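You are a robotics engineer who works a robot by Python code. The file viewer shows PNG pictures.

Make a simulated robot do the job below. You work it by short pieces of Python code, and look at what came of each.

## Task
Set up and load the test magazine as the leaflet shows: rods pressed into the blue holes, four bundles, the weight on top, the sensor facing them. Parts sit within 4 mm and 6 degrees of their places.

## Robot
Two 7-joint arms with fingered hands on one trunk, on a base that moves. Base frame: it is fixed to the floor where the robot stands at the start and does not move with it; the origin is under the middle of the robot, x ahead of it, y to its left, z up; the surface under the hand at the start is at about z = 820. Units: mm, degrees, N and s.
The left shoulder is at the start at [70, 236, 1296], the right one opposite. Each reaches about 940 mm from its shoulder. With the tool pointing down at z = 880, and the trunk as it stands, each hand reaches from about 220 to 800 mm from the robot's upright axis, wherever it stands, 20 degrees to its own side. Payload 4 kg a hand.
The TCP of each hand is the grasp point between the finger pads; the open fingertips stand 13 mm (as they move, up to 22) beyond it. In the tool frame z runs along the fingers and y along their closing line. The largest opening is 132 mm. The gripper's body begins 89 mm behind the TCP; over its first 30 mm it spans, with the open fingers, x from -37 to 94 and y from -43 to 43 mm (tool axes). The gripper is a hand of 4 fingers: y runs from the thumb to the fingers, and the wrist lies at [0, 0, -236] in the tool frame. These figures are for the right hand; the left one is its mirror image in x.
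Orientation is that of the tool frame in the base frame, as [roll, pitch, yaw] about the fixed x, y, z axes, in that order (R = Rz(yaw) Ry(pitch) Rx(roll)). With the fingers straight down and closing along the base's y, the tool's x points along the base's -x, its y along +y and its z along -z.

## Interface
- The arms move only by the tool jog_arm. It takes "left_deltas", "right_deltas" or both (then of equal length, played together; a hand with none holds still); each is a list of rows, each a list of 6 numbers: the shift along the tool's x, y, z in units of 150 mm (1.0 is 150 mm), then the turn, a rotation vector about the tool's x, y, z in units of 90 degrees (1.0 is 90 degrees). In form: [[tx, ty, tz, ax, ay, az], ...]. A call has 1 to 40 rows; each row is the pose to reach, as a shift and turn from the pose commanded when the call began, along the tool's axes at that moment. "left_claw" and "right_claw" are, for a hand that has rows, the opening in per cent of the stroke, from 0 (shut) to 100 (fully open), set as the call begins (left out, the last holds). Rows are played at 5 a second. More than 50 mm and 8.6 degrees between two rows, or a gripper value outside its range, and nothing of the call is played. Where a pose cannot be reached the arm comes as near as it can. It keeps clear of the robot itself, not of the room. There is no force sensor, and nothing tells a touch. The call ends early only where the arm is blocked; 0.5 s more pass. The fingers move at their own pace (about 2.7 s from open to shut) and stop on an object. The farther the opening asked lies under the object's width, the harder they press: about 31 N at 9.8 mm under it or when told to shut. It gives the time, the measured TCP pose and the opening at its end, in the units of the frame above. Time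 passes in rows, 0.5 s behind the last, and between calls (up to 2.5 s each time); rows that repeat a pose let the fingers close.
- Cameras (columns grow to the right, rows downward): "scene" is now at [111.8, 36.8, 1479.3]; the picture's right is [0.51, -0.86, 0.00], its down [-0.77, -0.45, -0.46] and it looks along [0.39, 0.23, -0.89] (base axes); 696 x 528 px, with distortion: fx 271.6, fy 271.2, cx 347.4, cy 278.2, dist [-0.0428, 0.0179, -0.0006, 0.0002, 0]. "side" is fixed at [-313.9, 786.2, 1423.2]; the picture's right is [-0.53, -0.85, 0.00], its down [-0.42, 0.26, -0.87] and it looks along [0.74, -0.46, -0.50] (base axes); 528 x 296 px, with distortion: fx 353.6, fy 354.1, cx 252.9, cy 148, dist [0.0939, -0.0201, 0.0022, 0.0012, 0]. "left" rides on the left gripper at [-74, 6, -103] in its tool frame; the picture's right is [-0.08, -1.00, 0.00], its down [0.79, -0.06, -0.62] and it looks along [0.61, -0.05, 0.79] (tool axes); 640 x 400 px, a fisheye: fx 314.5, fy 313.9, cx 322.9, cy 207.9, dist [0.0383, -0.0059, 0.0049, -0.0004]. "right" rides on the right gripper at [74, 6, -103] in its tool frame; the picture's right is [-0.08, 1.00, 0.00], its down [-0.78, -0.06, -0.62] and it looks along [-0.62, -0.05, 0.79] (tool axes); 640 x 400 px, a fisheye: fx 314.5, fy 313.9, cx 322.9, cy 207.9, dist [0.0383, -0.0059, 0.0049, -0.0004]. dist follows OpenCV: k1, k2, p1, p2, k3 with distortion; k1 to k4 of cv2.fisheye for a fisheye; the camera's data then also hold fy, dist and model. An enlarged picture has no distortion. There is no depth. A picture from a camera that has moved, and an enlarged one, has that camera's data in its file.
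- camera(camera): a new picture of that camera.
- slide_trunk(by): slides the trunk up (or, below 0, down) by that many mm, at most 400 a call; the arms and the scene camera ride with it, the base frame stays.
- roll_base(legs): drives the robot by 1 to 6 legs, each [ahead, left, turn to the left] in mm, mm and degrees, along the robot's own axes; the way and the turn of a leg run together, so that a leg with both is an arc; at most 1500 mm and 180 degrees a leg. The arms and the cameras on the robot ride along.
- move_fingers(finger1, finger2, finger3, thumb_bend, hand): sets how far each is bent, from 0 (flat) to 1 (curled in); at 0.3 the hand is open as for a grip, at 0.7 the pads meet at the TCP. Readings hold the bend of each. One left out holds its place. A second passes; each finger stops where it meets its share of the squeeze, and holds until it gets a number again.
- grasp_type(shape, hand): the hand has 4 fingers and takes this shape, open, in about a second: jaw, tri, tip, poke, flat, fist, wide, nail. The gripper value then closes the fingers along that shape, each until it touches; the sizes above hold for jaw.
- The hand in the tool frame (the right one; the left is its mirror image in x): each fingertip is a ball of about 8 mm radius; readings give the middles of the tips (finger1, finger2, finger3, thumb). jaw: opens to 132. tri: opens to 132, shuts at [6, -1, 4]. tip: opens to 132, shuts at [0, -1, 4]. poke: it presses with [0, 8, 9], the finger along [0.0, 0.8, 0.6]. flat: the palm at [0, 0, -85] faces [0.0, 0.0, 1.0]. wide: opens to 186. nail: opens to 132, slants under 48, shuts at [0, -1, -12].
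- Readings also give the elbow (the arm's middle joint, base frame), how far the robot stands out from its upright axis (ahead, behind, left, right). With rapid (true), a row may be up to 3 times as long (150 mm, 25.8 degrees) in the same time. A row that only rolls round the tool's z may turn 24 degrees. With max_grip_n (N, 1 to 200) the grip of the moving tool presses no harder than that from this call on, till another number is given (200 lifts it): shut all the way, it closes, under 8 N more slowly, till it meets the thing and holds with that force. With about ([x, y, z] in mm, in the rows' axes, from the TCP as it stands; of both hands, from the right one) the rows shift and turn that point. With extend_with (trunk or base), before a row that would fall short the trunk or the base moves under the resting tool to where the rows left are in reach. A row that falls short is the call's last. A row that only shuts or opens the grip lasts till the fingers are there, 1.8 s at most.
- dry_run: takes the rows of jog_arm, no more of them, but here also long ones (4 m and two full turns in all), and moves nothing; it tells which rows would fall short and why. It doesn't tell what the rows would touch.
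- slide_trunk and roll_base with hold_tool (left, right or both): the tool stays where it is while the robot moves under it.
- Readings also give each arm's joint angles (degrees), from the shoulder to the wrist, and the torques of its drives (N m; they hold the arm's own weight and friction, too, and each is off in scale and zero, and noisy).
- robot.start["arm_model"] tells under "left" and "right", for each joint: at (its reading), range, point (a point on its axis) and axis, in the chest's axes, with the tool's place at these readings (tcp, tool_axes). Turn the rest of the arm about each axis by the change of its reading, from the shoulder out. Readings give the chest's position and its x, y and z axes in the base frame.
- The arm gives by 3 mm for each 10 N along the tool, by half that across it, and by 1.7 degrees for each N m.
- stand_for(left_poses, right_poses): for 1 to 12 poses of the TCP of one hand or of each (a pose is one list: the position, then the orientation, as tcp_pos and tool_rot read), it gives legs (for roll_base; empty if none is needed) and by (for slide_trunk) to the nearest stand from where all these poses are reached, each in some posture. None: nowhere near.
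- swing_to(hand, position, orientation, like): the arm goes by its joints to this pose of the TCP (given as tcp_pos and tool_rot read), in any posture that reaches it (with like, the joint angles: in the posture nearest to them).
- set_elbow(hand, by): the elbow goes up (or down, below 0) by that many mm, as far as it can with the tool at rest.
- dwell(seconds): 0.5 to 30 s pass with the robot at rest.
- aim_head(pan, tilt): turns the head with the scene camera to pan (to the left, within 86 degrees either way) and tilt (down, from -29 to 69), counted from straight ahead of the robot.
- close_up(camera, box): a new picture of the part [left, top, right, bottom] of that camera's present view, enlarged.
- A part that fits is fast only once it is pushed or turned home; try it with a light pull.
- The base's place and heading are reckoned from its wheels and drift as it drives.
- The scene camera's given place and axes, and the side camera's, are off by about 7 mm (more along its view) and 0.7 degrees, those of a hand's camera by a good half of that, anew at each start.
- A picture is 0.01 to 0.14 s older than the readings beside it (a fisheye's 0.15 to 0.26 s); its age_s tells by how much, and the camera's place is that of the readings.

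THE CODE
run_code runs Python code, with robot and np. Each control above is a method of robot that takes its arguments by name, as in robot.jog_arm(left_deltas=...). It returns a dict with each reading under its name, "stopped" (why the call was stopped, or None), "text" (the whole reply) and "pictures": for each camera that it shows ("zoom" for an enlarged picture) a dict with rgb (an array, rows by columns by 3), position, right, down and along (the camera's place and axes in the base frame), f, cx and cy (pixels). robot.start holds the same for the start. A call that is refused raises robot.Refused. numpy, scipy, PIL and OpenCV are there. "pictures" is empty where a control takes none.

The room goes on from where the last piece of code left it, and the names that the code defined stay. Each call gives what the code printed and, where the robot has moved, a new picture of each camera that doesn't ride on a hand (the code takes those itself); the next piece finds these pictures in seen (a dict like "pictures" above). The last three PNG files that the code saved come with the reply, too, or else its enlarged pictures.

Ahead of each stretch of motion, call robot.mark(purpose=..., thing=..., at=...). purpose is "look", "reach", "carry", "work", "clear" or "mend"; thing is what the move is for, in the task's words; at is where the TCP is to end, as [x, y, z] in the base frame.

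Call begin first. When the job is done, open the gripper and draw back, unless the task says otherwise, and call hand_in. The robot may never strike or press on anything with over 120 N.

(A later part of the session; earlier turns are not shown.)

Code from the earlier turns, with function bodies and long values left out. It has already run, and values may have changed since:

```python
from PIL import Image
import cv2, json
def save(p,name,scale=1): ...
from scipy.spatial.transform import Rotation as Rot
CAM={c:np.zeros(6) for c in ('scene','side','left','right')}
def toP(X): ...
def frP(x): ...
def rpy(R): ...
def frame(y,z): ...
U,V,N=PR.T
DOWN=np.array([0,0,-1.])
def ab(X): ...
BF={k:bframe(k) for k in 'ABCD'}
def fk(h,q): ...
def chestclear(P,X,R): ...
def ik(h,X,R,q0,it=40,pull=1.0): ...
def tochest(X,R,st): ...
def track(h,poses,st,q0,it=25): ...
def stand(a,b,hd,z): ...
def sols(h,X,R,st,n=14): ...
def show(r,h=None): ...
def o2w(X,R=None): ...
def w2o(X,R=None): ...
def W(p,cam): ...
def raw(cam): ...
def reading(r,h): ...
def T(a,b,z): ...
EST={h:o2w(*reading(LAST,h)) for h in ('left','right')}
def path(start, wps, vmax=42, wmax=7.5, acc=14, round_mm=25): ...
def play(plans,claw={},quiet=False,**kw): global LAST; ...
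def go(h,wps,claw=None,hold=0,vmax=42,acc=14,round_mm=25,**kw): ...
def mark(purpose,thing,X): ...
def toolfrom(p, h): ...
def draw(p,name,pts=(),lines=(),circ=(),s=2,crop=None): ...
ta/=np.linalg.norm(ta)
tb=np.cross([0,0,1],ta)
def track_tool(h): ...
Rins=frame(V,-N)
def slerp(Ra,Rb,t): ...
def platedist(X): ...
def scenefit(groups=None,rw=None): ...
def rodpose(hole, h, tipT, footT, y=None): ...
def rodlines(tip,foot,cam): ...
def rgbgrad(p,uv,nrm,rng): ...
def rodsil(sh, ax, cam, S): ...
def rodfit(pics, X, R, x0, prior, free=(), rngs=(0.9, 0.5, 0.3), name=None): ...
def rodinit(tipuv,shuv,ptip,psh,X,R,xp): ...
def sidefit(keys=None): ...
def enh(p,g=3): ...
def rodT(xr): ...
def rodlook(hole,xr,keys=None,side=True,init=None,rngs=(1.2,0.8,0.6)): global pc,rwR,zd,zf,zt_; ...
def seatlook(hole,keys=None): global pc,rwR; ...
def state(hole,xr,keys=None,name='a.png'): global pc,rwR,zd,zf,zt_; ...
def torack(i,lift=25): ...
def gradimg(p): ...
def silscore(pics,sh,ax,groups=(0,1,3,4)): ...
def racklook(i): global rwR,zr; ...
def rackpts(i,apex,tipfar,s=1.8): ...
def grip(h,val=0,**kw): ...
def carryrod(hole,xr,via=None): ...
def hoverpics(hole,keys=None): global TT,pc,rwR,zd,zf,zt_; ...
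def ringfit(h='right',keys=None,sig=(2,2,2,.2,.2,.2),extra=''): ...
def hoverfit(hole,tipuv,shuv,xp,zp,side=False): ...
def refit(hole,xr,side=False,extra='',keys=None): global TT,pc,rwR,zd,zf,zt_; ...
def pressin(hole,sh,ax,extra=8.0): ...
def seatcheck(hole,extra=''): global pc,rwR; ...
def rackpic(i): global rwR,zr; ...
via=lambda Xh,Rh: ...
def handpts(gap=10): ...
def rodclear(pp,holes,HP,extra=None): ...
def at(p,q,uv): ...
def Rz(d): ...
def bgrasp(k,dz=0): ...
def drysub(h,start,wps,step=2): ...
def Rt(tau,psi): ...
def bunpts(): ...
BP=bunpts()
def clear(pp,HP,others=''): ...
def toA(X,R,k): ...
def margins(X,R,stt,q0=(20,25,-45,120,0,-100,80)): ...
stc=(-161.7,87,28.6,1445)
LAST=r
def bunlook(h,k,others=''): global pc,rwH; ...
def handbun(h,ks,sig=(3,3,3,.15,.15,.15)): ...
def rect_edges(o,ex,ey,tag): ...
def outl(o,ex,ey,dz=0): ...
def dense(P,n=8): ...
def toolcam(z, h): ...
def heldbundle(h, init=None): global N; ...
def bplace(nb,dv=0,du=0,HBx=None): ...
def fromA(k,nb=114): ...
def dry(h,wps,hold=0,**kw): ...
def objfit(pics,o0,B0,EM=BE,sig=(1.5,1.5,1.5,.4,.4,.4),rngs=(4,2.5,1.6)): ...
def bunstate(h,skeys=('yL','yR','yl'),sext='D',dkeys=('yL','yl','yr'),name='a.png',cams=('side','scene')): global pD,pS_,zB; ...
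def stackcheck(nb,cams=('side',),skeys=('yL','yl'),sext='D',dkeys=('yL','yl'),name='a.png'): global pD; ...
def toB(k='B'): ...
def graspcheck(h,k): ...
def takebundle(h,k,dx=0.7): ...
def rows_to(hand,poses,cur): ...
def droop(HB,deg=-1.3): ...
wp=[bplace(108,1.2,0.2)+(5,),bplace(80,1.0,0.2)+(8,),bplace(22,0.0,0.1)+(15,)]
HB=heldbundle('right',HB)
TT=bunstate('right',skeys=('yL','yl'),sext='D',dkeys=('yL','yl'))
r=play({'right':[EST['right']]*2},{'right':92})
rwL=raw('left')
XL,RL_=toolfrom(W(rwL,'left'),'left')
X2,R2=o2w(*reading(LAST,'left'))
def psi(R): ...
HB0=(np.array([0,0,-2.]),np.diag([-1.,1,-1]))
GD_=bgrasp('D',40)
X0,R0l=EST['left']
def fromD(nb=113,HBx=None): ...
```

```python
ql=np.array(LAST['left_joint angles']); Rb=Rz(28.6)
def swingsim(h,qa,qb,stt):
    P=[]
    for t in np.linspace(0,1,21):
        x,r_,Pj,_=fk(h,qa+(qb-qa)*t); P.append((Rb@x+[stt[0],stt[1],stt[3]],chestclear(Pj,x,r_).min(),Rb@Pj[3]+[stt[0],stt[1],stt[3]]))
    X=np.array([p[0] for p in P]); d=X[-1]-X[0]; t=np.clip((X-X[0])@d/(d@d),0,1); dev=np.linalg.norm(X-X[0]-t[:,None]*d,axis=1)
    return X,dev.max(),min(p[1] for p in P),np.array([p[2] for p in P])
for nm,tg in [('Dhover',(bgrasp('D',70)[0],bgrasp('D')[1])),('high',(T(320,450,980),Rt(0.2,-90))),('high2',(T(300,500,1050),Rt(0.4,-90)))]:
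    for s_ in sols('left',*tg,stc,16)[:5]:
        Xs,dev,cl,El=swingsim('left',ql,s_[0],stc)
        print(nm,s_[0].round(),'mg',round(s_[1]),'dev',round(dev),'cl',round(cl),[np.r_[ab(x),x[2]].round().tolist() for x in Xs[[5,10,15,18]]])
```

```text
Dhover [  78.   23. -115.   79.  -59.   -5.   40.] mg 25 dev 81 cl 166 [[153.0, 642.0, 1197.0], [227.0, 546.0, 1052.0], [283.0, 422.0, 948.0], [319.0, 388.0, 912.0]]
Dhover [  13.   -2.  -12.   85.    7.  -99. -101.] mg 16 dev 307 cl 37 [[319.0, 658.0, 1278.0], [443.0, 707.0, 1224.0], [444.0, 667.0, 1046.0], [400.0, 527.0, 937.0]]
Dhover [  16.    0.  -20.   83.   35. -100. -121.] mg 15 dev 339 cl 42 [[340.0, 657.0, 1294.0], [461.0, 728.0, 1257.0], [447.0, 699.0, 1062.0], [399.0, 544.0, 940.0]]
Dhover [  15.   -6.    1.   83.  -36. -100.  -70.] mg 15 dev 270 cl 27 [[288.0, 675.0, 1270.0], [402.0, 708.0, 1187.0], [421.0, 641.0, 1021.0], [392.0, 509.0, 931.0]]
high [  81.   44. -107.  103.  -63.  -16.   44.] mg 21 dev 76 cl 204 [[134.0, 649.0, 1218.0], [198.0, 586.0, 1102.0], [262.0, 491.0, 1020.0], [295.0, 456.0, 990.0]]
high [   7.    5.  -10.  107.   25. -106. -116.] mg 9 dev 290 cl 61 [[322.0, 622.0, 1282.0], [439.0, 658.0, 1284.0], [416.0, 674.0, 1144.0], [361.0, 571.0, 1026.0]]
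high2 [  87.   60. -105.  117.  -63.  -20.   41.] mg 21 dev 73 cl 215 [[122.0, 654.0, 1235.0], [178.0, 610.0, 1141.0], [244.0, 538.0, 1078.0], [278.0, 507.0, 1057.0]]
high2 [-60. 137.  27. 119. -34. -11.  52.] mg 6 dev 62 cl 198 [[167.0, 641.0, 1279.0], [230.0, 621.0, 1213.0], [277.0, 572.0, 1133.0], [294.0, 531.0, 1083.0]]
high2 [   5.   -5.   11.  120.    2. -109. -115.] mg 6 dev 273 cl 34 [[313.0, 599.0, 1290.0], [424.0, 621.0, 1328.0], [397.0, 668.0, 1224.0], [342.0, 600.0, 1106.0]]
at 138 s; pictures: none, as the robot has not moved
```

```python
qD=np.array([78,23,-115,79,-59,-5,40.])
pp=path(bgrasp('D',70),[bgrasp('D')]+fromD(HBx=HB0)+[bplace(36,HBx=HB0)])
o=track('left',pp,stc,qD,8); print([(x[0].round().tolist(),round(x[1])) for x in o[3::3]+o[-1:]])
HPl=np.vstack([handpts(104)*[-1,1,1,1],BP]); print(clear(path(bgrasp('D'),fromD(HBx=HB0)),HPl))
X,R=EST['right']; p=toP(X)
PARK=(T(430,-120,1000),Rt(0.45,80))
wpR=[(X+N*(122-p[2]),R,26),(frP([65,66,142]),Rt(0.93,5)),(frP([150,108,132]),Rt(0.78,30)),PARK]
dry('right',wpR); print(clear(path(EST['right'],wpR),handpts(122)))
o=track('right',path(EST['right'],wpR),stc,np.array(LAST['right_joint angles']),8); print([(x[0].round().tolist(),round(x[1])) for x in o[3::3]+o[-1:]])
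# forward stand
CG=bgrasp('C'); WK=np.array([475.3,647,845.])
for s_ in [(40,110,12,1380),(60,110,12,1445),(80,110,12,1445),(100,110,12,1445),(60,110,12,1330)]:
    S_=stand(*s_)
    q,e,mg,cl,_=ik('right',*tochest(*CG,S_),np.array([40,10,10,45,0,-85,-90.]),40); q2,e2,mg2,cl2,_=ik('left',*tochest(WK,frame(-tb,DOWN),S_),qD,40)
    print(s_,q.round(),round(e),round(mg),'|',q2.round(),round(e2),round(mg2))
```

```text
[([72.0, 21.0, -114.0, 70.0, -55.0, -6.0, 35.0], 0), ([74.0, 30.0, -109.0, 88.0, -57.0, -17.0, 54.0], 0), ([76.0, 38.0, -105.0, 105.0, -57.0, -28.0, 78.0], 0), ([79.0, 40.0, -104.0, 118.0, -60.0, -40.0, 107.0], 0), ([80.0, 31.0, -106.0, 124.0, -67.0, -51.0, 146.0], 0), ([72.0, 8.0, -104.0, 119.0, -84.0, -63.0, 172.0], 67), ([26.0, 7.0, -64.0, 111.0, -74.0, -95.0, 128.0], 0), ([49.0, 11.0, -90.0, 101.0, -48.0, -78.0, 130.0], 0), ([50.0, 11.0, -93.0, 99.0, -44.0, -76.0, 129.0], 0)]
[(66, 17, 12), (61, 15, 27), (57, 14, 39), (53, 14, 55), (49, 20, 73), (40, 27, 89), (36, 38, 104), (38, 51, 119), (46, 64, 135), (40, 78, 151), (34, 93, 167), (26, 102, 175), (15, 107, 176), (22, 114, 175), (25, 123, 175), (26, 127, 171), (24, 128, 164), (20, 124, 157), (14, 120, 152), (9, 113, 146)]
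17 every row is in reach
[(12, 33, 77), (23, 58, 96), (29, 83, 116), (26, 107, 136), (21, 118, 159), (36, 123, 178), (45, 120, 186), (69, 117, 195), (97, 112, 201), (103, 98, 197), (101, 83, 191), (101, 70, 185), (103, 60, 179), (105, 56, 173), (108, 55, 168), (112, 56, 165), (114, 58, 163)]
[([21.0, 32.0, -62.0, 127.0, -42.0, -97.0, 116.0], 0), ([-6.0, 28.0, -25.0, 137.0, -24.0, -94.0, 54.0], 0), ([-13.0, 6.0, -0.0, 135.0, -13.0, -94.0, -11.0], 0), ([-6.0, -3.0, 12.0, 126.0, -3.0, -96.0, -58.0], 0), ([0.0, -1.0, 17.0, 116.0, 2.0, -98.0, -85.0], 0), ([1.0, -1.0, 17.0, 115.0, 3.0, -98.0, -88.0], 0)]
(40, 110, 12, 1380) [ 60.  12.   7.   8.  -0. -68. -96.] 12 6 | [  76.    8. -127.   28.  -57.   25.   20.] 0 20
(60, 110, 12, 1445) [ 54.  12.   8.   8.  -0. -63. -96.] 25 6 | [  69.    5. -137.   21.  -46.   31.   27.] 0 10
(80, 110, 12, 1445) [ 46.  10.   9.  23.  -0. -69. -96.] 11 21 | [  69.   12. -118.   32.  -54.   14.   17.] 0 29
(100, 110, 12, 1445) [ 42.  10.   9.  28.  -4. -72. -92.] 0 26 | [  69.   19. -113.   43.  -55.    7.   19.] 0 29
(60, 110, 12, 1330) [ 46.  11.  10.  41.  -5. -88. -92.] 0 27 | [  84.   20. -119.   51.  -62.   14.   24.] 0 22
at 138 s; pictures: scene, side
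```

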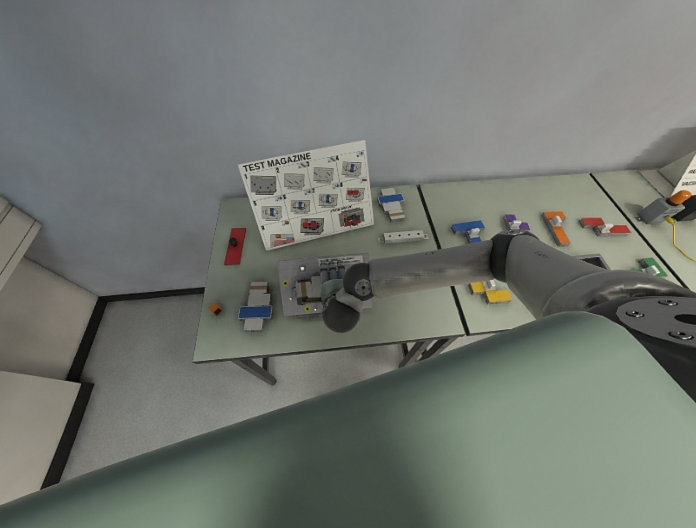

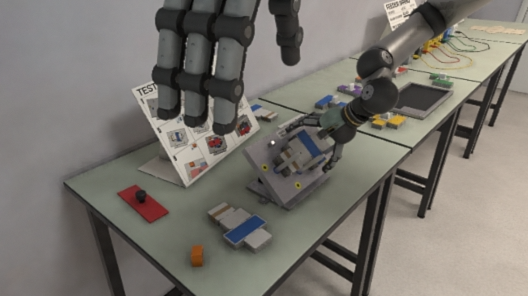

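```python
ONTABLE='CD'
mark('clear','bundle',PARK[0])
r=go('right',wpR)
tg=(T(325,440,970),Rt(0.15,-92))
q,e,mg,cl,_=ik('left',*tochest(*tg,stc),np.array([75,44,-100,103,-63,-20,44.]),40); print(q,mg)
Xs,dev,cl,El=swingsim('left',np.array(LAST['left_joint angles']),q,stc); print(dev,[np.r_[ab(x),x[2]].round().tolist() for x in Xs[[5,10,15,18]]])
mark('reach','bundle',bgrasp('D')[0])
Xo,Ro=w2o(*tg)
r=robot.swing_to(hand='left',position=[float(v) for v in Xo],orientation=[float(v) for v in rpy(Ro)],like=[float(v) for v in q]); LAST=r; show(r)
EST['left']=tg
rwL=raw('left'); save(rwL,'a.png',2)
```

```text
right rows 17 stopped None meas-est(tool) [-0.33 -0.49 -1.18] [-0.05 -0.24 -0.27] gap 122.1 q [  4.  -9.  30. 116. -29. -98. -71.] chest z 1445.3
[  84.68   39.78 -113.43   99.64  -59.9   -12.54   44.05] 24.10157867424045
71.60355904825641 [[138.0, 644.0, 1213.0], [206.0, 567.0, 1094.0], [267.0, 466.0, 1010.0], [298.0, 437.0, 979.0]]
stopped: None clock 147.0
left [180.1, 516.3, 970.1] [-179.8, -6.0, 14.8] gap 131.9 q [82.1, 41.8, -109.8, 101.8, -62.1, -15.4, 43.8]
right [444.0, 10.5, 1001.1] [176.8, 18.0, -173.5] gap 122.1 q [3.6, -8.7, 28.9, 115.7, -27.3, -98.0, -71.9]
base [-161.7, 87.0, 28.6] chest [-157.4, 90.8, 1448.0]
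at 147 s; pictures: scene, side, a.png
```

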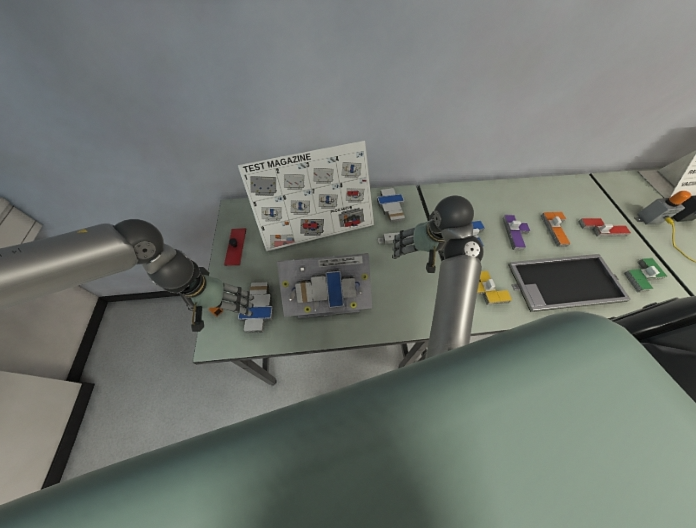

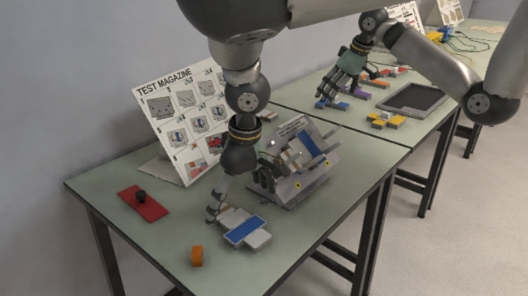

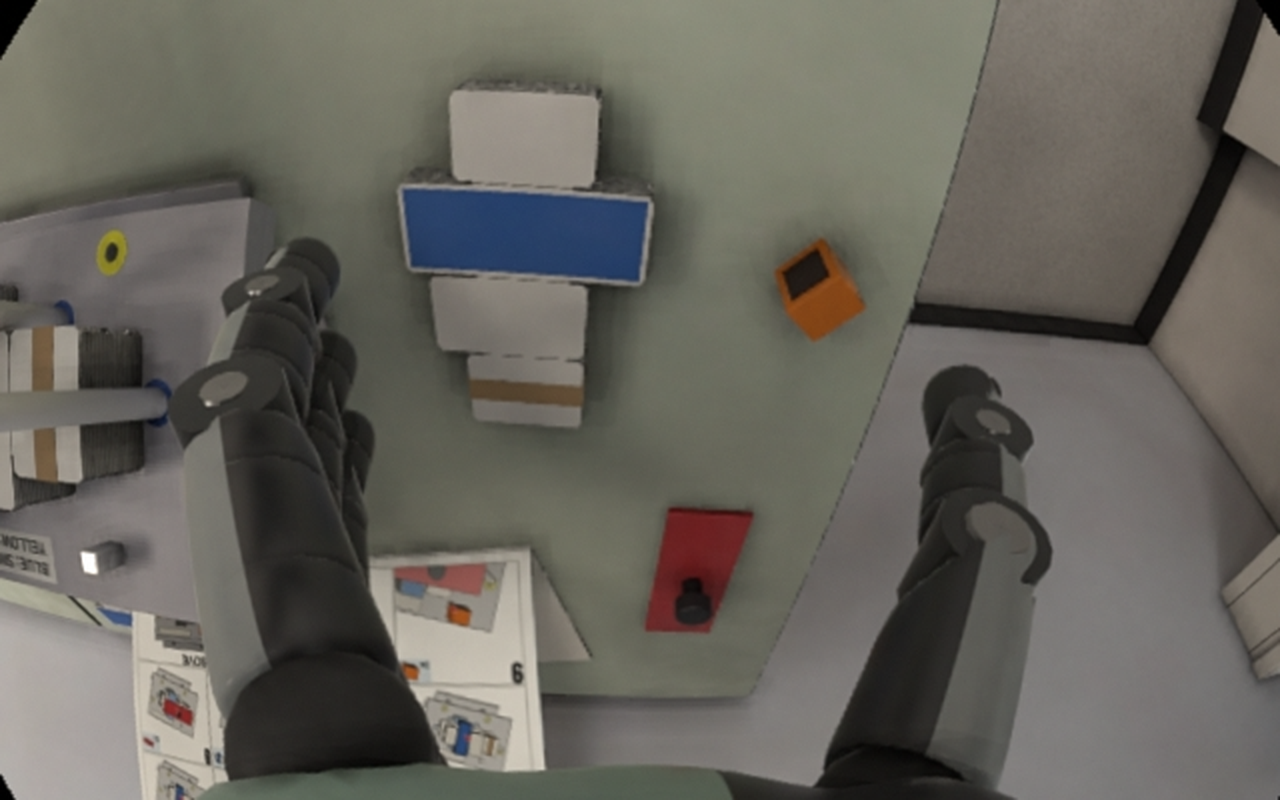

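```python
import inspect
print(CAM['left'],CAM['right'])
rw=raw('left'); tc=toolcam(rw,'left')
print(LAST['left_fingertips'])
draw(tc,'a.png',circ=[(np.array(f),8) for f in LAST['left_fingertips']],s=1.8)
p=W(rw,'left')
o,ey=BF['D']; ex=np.cross(ey,[0,0,1])
draw(p,'b.png',lines=[dense(outl(o,ex,ey))],s=1.8)
save(raw('side'),'c.png',2)
print(BF['D'], ab(BF['D'][0]))
```

```text
[ 0.74 -0.53 -5.29  0.31 -0.16  0.15] [ 1.39  0.97 -1.23 -0.06  0.29 -0.15]
[[-22.9, 73.7, 4.5], [-0.4, 73.9, 5.5], [22.9, 73.8, 4.9], [0.1, -76.6, 4.0]]
(array([231.25, 475.71, 837.17]), array([ 0.22, -0.98,  0.  ])) [357.65 389.7 ]
at 147 s; pictures: a.png, b.png, c.png
```

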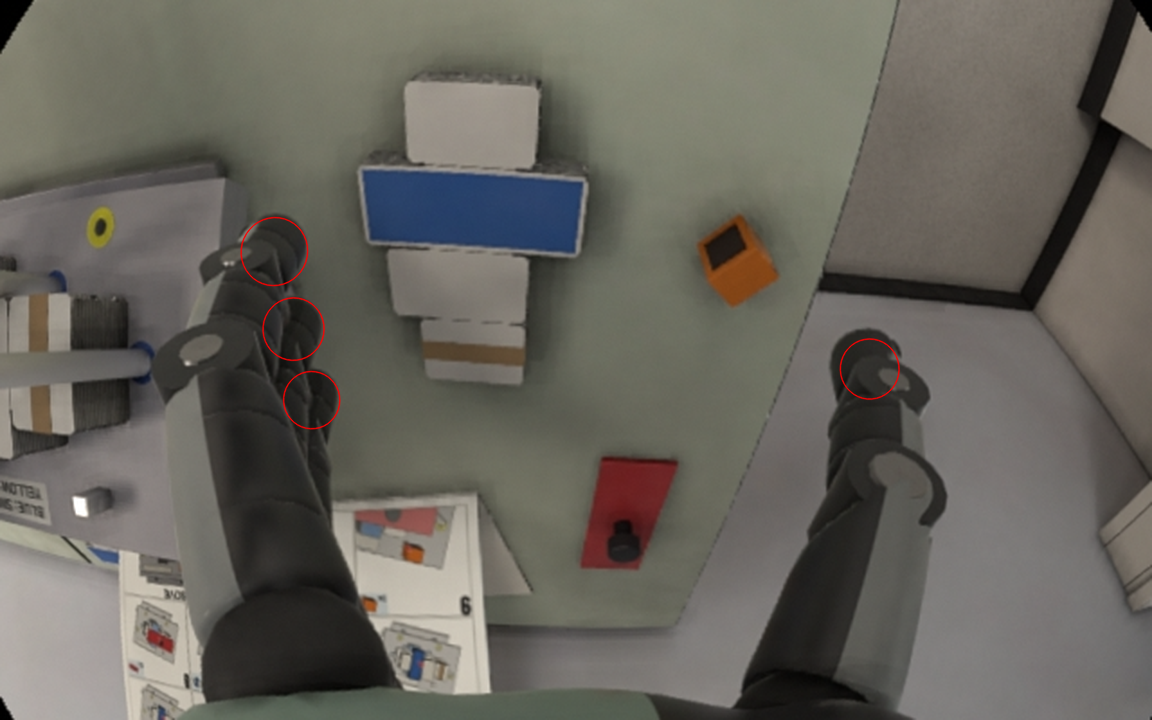

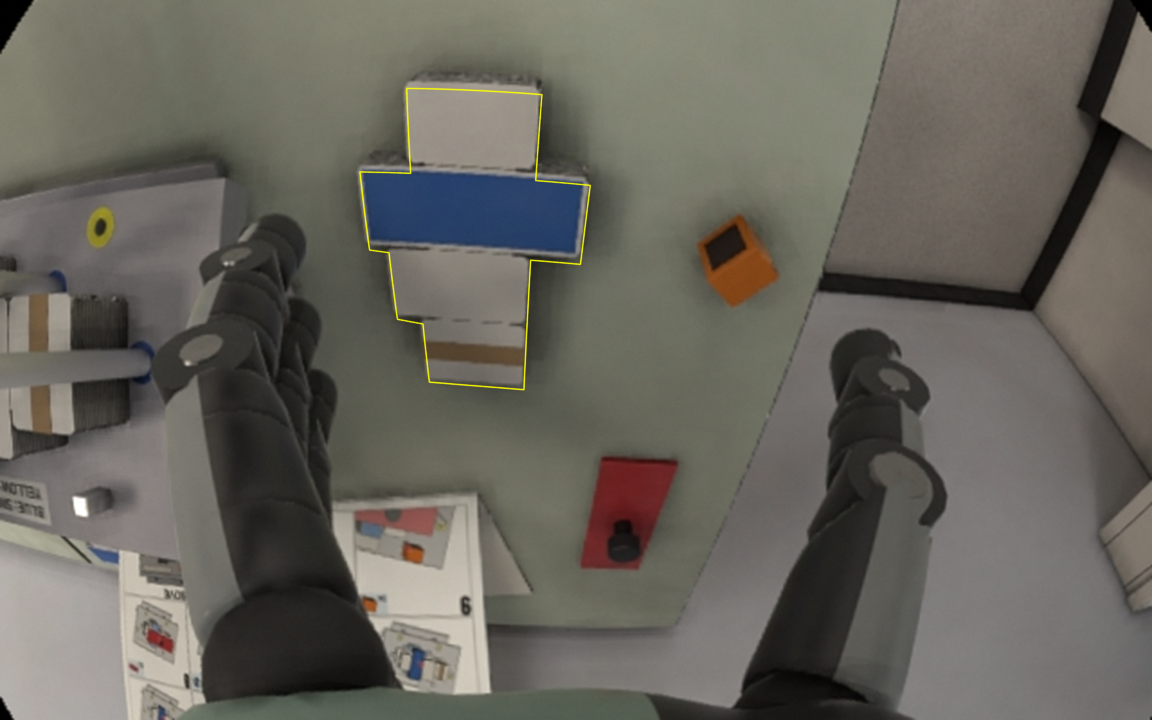

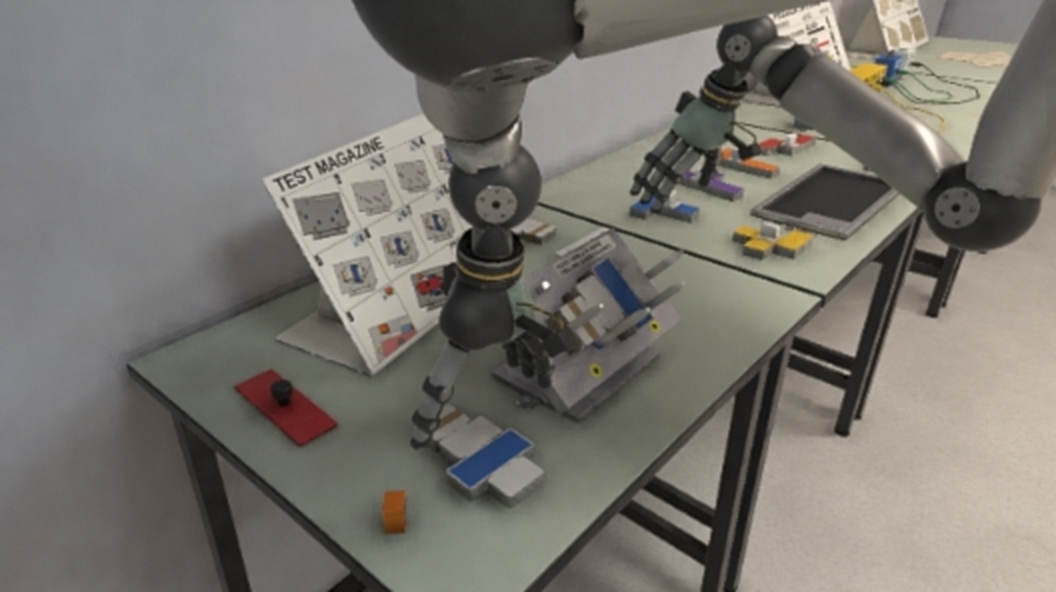

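```python
TT=bunlook('left','D')
print(LAST['left_joint_angles'] if 'left_joint_angles' in LAST else [k for k in LAST])
print(dry('left',[bgrasp('D',60),bgrasp('D',36)+(12,),bgrasp('D',7)+(8,),bgrasp('D',0)+(5,)]))
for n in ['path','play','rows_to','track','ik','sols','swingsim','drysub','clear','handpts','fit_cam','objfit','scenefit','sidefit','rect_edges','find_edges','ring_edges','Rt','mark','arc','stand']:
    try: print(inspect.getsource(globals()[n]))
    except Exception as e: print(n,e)
```

```text
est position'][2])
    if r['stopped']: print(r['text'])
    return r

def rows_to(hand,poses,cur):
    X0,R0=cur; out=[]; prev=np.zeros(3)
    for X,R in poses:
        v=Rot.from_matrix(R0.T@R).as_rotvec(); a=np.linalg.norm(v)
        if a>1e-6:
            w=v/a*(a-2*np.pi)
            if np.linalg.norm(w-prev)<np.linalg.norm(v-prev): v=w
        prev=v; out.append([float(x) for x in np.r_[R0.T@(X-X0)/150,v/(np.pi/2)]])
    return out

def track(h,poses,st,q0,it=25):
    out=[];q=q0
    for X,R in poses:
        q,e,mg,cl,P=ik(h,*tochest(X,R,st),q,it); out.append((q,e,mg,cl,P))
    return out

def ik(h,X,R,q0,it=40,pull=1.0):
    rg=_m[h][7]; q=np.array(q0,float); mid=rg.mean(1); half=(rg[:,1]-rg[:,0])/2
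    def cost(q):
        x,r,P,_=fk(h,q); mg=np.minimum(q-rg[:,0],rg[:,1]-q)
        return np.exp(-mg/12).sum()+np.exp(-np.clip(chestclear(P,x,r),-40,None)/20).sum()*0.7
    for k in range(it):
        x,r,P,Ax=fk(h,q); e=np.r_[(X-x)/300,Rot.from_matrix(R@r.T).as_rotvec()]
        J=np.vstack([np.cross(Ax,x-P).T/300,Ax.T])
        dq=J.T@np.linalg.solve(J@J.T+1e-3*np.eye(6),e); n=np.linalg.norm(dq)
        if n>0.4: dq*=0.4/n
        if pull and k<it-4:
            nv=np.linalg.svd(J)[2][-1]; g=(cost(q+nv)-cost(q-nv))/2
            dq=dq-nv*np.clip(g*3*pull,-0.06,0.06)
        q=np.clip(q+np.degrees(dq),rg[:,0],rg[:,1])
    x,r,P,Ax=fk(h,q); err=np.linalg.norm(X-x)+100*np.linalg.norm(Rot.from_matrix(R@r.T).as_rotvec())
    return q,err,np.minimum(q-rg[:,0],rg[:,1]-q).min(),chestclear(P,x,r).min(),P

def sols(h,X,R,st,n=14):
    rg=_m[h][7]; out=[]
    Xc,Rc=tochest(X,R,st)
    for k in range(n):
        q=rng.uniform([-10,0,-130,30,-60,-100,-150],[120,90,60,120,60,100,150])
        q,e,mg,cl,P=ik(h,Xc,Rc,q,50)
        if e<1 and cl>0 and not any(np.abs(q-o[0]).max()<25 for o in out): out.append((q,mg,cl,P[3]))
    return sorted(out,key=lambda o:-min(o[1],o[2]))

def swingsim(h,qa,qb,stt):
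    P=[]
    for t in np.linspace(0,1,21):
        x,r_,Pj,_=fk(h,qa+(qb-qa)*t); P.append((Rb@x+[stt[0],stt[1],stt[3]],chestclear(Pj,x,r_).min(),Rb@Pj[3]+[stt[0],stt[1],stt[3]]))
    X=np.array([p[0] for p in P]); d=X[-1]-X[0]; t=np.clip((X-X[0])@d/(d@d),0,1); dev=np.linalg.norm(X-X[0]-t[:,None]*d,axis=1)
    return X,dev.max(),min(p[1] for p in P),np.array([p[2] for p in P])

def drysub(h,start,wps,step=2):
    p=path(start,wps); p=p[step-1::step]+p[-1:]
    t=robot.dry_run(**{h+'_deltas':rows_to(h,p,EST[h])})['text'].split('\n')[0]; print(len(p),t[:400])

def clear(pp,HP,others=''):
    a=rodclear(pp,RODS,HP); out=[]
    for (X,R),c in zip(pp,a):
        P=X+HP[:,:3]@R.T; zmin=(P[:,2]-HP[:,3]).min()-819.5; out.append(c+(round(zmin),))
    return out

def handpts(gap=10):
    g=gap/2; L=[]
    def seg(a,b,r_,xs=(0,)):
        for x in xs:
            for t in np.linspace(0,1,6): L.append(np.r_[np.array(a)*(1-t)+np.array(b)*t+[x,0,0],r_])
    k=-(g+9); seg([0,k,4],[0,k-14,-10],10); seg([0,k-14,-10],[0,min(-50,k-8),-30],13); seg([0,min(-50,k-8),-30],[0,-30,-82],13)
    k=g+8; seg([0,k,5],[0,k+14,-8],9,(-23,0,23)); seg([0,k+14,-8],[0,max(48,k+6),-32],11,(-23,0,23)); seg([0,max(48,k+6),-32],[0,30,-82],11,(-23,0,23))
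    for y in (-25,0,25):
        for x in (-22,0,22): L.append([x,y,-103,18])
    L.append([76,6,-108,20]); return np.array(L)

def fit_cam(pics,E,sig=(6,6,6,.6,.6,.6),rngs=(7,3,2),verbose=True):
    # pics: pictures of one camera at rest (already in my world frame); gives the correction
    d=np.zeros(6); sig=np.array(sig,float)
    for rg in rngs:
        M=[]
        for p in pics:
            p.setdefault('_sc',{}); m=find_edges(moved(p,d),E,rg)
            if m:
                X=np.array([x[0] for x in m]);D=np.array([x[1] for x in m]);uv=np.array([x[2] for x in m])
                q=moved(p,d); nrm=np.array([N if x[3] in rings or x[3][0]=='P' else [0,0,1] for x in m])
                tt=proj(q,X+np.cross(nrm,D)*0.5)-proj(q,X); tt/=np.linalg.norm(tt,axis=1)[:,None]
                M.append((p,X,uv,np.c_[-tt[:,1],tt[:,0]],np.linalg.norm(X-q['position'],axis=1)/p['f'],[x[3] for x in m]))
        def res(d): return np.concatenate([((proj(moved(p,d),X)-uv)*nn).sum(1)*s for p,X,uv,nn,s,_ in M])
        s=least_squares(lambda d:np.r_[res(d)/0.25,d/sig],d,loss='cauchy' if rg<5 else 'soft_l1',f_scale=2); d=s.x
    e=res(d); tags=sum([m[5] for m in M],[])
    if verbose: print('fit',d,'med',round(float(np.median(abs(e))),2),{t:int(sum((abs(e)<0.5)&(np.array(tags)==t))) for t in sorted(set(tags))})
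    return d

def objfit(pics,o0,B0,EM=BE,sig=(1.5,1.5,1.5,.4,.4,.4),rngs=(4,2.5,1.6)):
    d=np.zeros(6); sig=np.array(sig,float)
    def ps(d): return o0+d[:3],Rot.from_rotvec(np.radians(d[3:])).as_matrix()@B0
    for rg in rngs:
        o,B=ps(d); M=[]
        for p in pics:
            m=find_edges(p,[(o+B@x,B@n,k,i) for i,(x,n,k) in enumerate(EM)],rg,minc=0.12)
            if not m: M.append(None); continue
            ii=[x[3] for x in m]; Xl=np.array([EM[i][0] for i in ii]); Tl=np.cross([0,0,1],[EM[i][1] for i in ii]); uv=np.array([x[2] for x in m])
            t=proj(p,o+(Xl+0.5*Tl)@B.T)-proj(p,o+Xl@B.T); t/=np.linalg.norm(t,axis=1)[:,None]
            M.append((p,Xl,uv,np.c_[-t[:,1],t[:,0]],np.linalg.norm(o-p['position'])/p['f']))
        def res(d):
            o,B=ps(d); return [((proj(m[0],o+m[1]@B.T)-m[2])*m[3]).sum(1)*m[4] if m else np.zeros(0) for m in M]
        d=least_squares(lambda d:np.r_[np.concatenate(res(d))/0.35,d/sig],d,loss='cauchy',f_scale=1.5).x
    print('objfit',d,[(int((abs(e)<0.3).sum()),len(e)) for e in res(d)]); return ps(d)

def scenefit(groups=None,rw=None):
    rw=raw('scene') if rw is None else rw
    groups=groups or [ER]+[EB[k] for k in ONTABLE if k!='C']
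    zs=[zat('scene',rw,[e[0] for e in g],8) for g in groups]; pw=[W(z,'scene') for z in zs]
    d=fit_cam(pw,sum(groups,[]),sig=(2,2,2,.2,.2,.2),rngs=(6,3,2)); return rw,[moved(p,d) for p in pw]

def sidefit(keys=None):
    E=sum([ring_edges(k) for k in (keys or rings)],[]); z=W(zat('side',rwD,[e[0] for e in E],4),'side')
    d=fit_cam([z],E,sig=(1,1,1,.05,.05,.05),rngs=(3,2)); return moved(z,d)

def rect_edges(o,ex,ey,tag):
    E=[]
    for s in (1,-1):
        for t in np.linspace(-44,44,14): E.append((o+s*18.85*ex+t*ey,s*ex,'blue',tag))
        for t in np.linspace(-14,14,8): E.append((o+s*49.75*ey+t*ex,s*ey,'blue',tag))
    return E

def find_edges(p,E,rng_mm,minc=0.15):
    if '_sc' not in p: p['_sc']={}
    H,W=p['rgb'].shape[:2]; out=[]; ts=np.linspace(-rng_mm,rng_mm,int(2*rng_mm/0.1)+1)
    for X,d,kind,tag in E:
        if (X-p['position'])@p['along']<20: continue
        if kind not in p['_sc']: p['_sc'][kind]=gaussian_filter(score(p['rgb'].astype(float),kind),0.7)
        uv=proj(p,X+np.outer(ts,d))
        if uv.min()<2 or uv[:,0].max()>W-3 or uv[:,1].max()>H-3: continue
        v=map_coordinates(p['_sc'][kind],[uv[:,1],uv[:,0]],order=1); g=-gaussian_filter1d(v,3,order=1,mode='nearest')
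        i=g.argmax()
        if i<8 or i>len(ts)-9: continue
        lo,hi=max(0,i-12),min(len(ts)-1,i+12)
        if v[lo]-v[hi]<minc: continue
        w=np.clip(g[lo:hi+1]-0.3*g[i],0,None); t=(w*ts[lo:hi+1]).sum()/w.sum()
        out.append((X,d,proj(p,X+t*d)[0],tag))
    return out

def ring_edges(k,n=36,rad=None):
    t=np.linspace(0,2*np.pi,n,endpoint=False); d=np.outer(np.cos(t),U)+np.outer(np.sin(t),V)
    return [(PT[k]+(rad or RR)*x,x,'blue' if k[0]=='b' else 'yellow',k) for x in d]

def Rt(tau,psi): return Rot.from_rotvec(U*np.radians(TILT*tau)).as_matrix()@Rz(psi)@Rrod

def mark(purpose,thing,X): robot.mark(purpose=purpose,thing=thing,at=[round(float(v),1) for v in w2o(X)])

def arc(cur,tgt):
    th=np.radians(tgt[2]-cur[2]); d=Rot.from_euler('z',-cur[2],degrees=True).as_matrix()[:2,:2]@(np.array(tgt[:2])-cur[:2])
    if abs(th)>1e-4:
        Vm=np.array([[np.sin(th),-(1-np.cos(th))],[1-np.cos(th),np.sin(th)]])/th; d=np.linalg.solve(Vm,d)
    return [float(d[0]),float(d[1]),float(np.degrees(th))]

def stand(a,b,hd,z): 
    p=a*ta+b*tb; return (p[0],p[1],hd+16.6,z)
at 147 s; pictures: scene, side, 594_zoom.png
```

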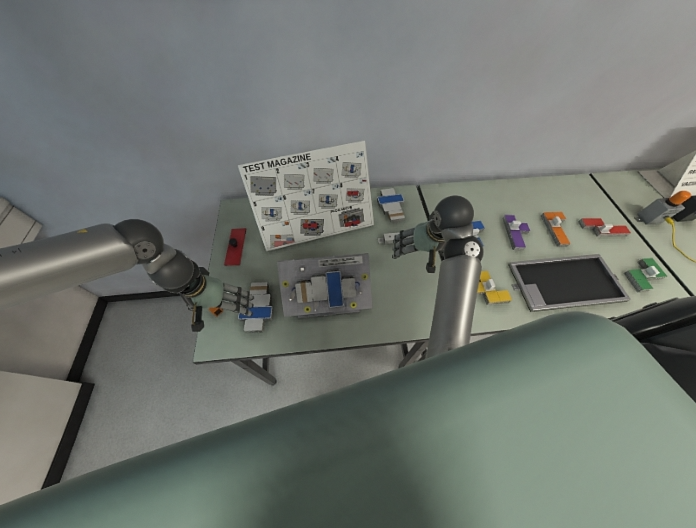

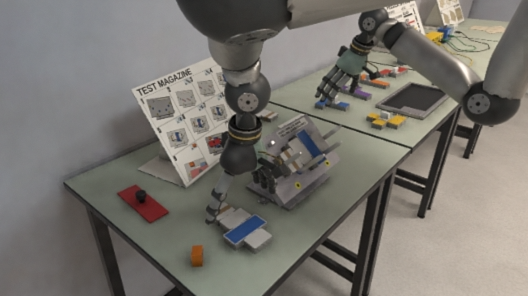

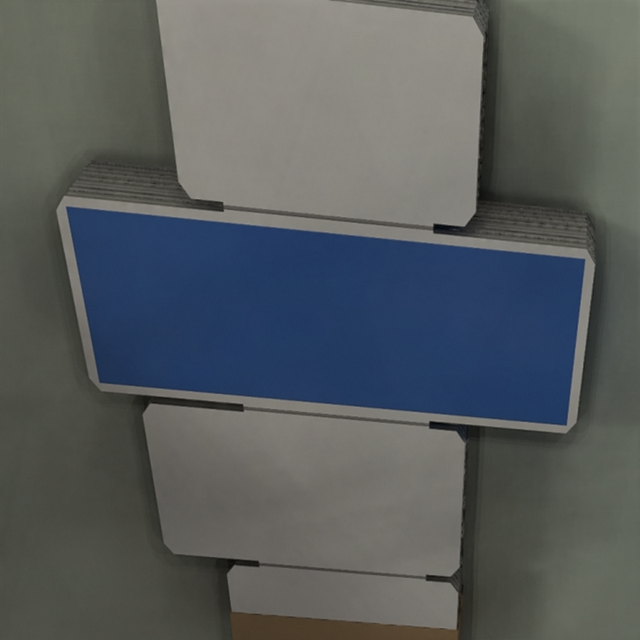

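```python
TT=bunlook('left','D')
print([k for k in LAST])
print(dry('left',[bgrasp('D',60),bgrasp('D',36)+(12,),bgrasp('D',7)+(8,),bgrasp('D',0)+(5,)]))
print(HB0)
```

```text
fit [ 3.47  1.04 -1.32  0.05 -0.   -0.05] med 0.01 {'D': 44}
tool-est [1.36 0.55 1.38] [0.09 0.24 0.13]
['stopped', 'text', 'clock', 'left_tcp_pos', 'left_tool_rot', 'left_finger_gap', 'left_shape', 'left_bend', 'left_fingertips', 'left_joint angles', 'left_joint torques', 'left_elbow', 'right_tcp_pos', 'right_tool_rot', 'right_finger_gap', 'right_shape', 'right_bend', 'right_fingertips', 'right_joint angles', 'right_joint torques', 'right_elbow', 'trunk travel left (down, up)', 'robot x, y, heading', 'stands out', 'chest position', 'chest axes', 'head pan, tilt', 'pictures']
11 every row is in reach
True
(array([ 0.,  0., -2.]), array([[-1.,  0.,  0.],
       [ 0.,  1.,  0.],
       [ 0.,  0., -1.]]))
at 147 s; pictures: scene, side, 598_zoom.png
```

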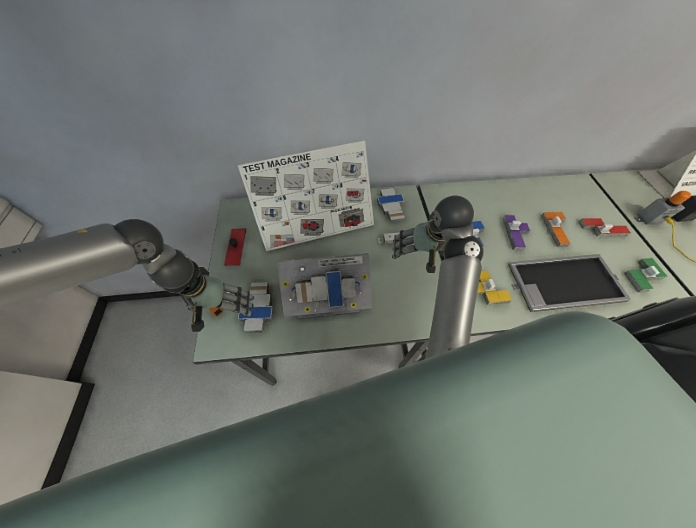

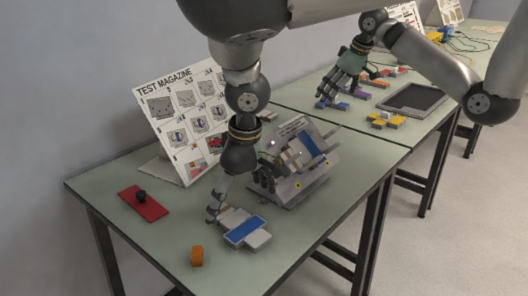

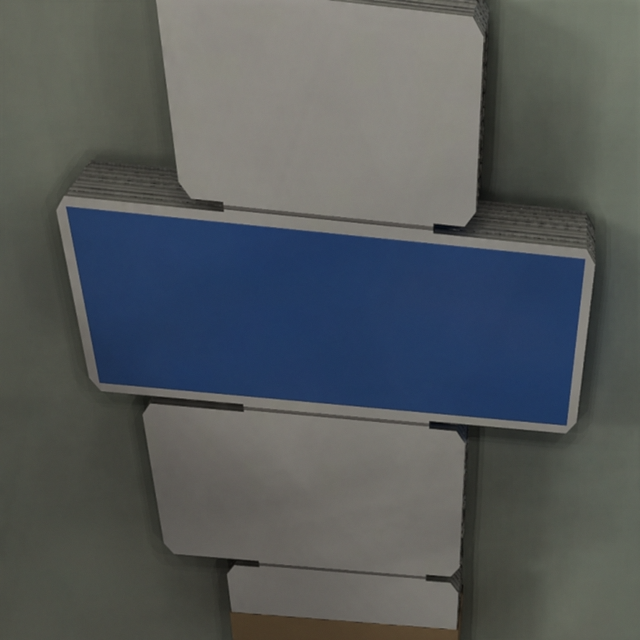

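```python
mark('reach','bundle',bgrasp('D')[0])
r=go('left',[bgrasp('D',62),bgrasp('D',30)+(16,),bgrasp('D',8)+(10,)],claw=92,hold=1)
TT=graspcheck('left','D')
rwLf=raw('left'); rwRf=raw('right')
print(LAST['left_fingertips'],LAST['right_fingertips'])
a=rwLf['rgb'].astype('uint8'); b=rwRf['rgb'].astype('uint8')
M=np.float32([[-1,0,2*322.9],[0,1,0]]); bm=cv2.warpAffine(b,M,(640,400))
Image.fromarray(np.vstack([a,bm])).resize((1024,1280),Image.LANCZOS).save('b.png')
```

```text
left rows 10 stopped None meas-est(tool) [0.88 2.41 0.56] [ 0.   -0.3   0.18] gap 121.9 q [  71.   21. -114.   71.  -56.   -8.   36.] chest z 1443.1
fit [ 0.96 -1.22  0.09  0.06  0.05 -0.14] med 0.02 {'D': 44}
tool-est [ 0.13  3.17 -0.72] [ 0.18 -0.17  0.23]
bundle in tool [-0.12 -3.15  6.73] [ 0.18 -0.17  0.23]
[[-23.5, 68.8, 6.0], [-0.2, 69.0, 6.2], [23.2, 69.1, 4.8], [-0.5, -70.5, 3.8]] [[23.6, 69.1, 5.2], [0.4, 69.1, 5.0], [-23.0, 69.5, 5.0], [-0.1, -70.7, 4.0]]
at 149 s; pictures: scene, side, a.png, b.png
```

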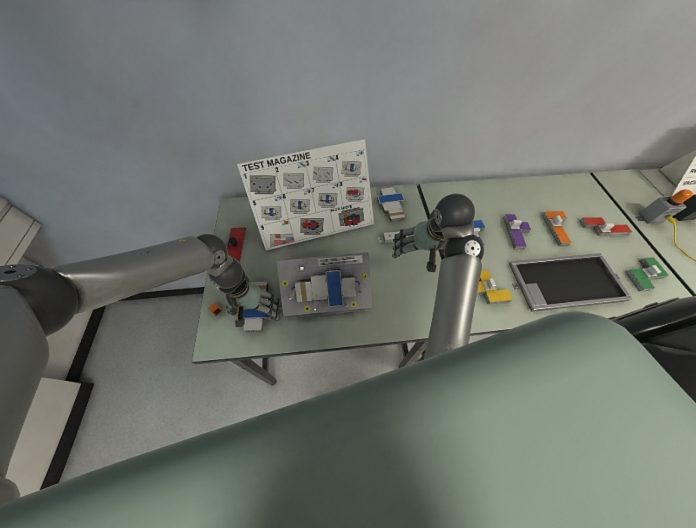

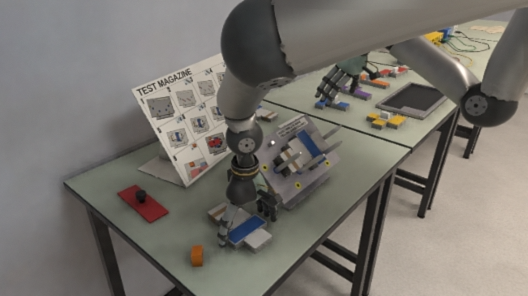

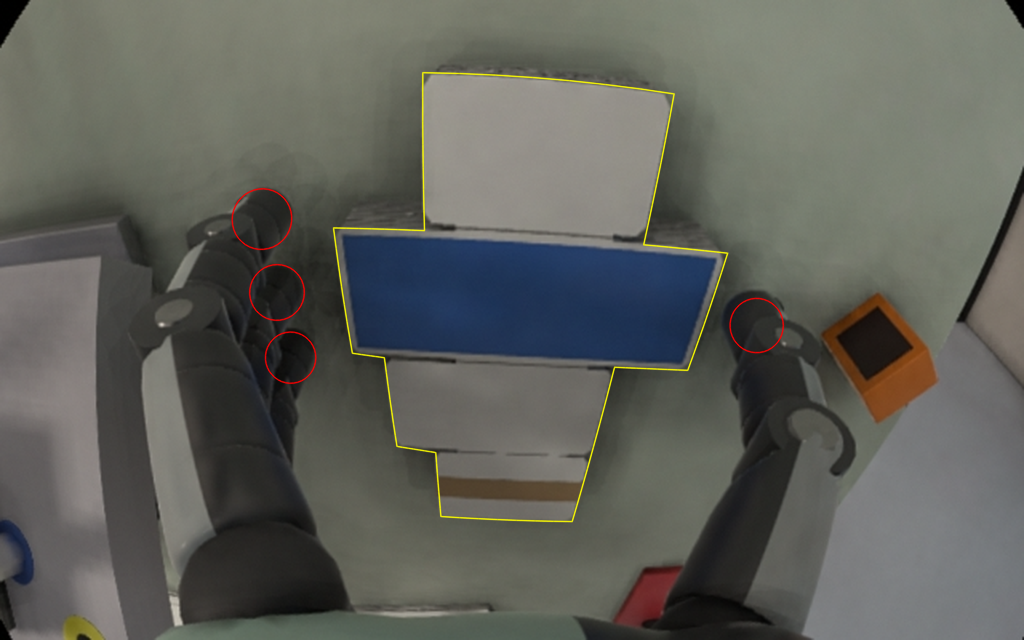

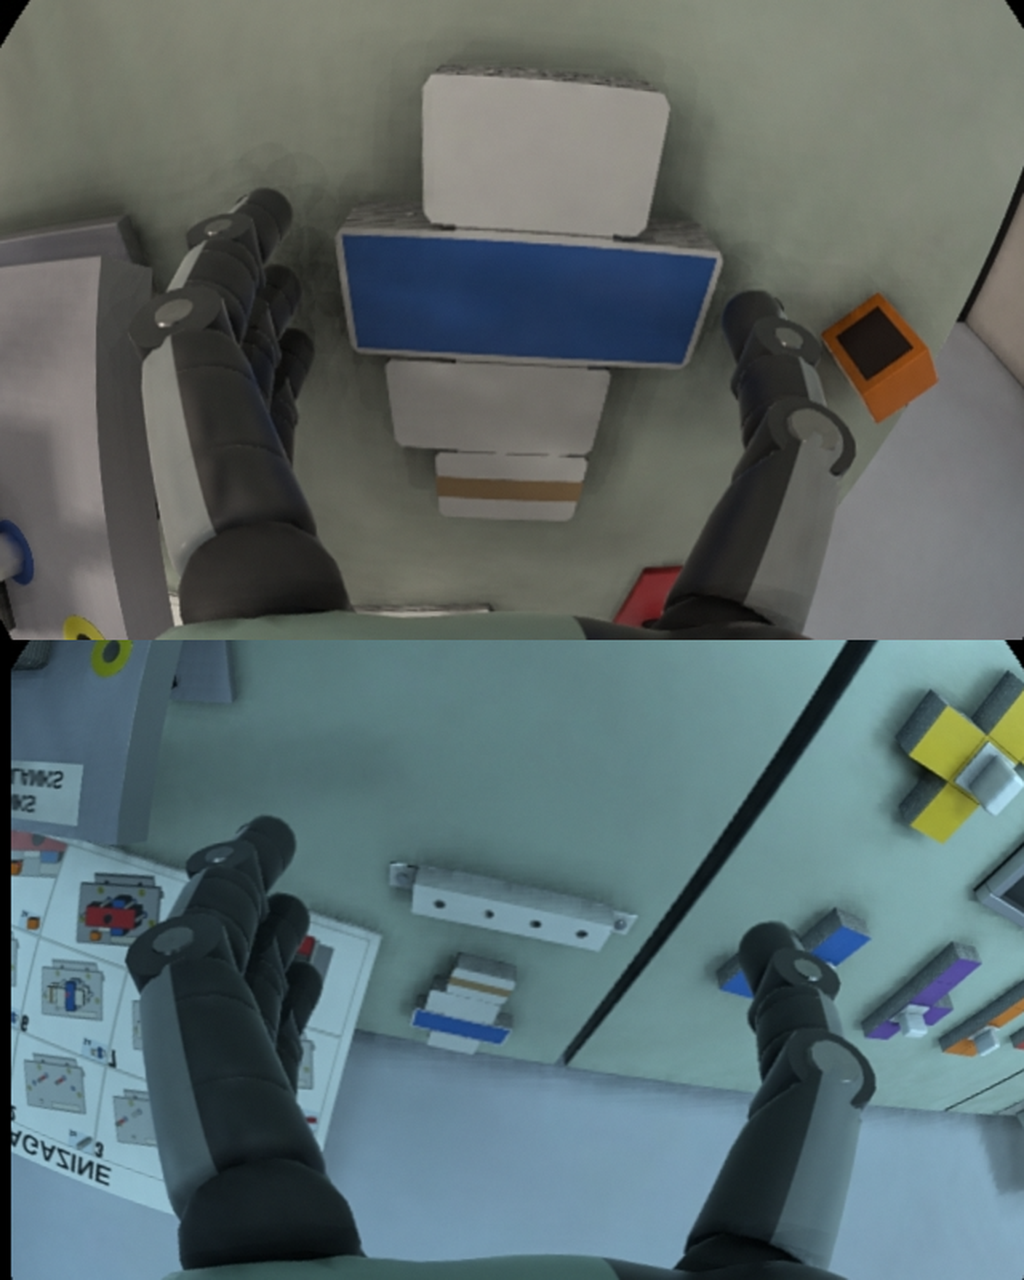

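```python
HB=takebundle('left','D')
```

```text
left rows 2 stopped None meas-est(tool) [-0.98 -2.05 -0.63] [ 0.1   0.2  -0.32] gap 121.9 q [  70.   21. -114.   70.  -54.   -8.   35.] chest z 1443.1
left rows 5 stopped None meas-est(tool) [-0.73 -1.79 -0.83] [ 0.1   0.2  -0.32] gap 93.4 q [  70.   21. -114.   70.  -54.   -8.   35.] chest z 1443.1
[[-22.6, 55.9, 6.2], [-0.5, 57.0, 4.5], [23.0, 49.1, 6.4], [0.6, -59.6, 4.4]]
fit [ 1.27  2.17 -0.09  0.25  0.35 -0.85] med 0.01 {'T': 44}
held [-1.81 -0.57 -0.92] turn [-0.25 -0.35  0.85]
at 152 s; pictures: scene, side, a.png
```

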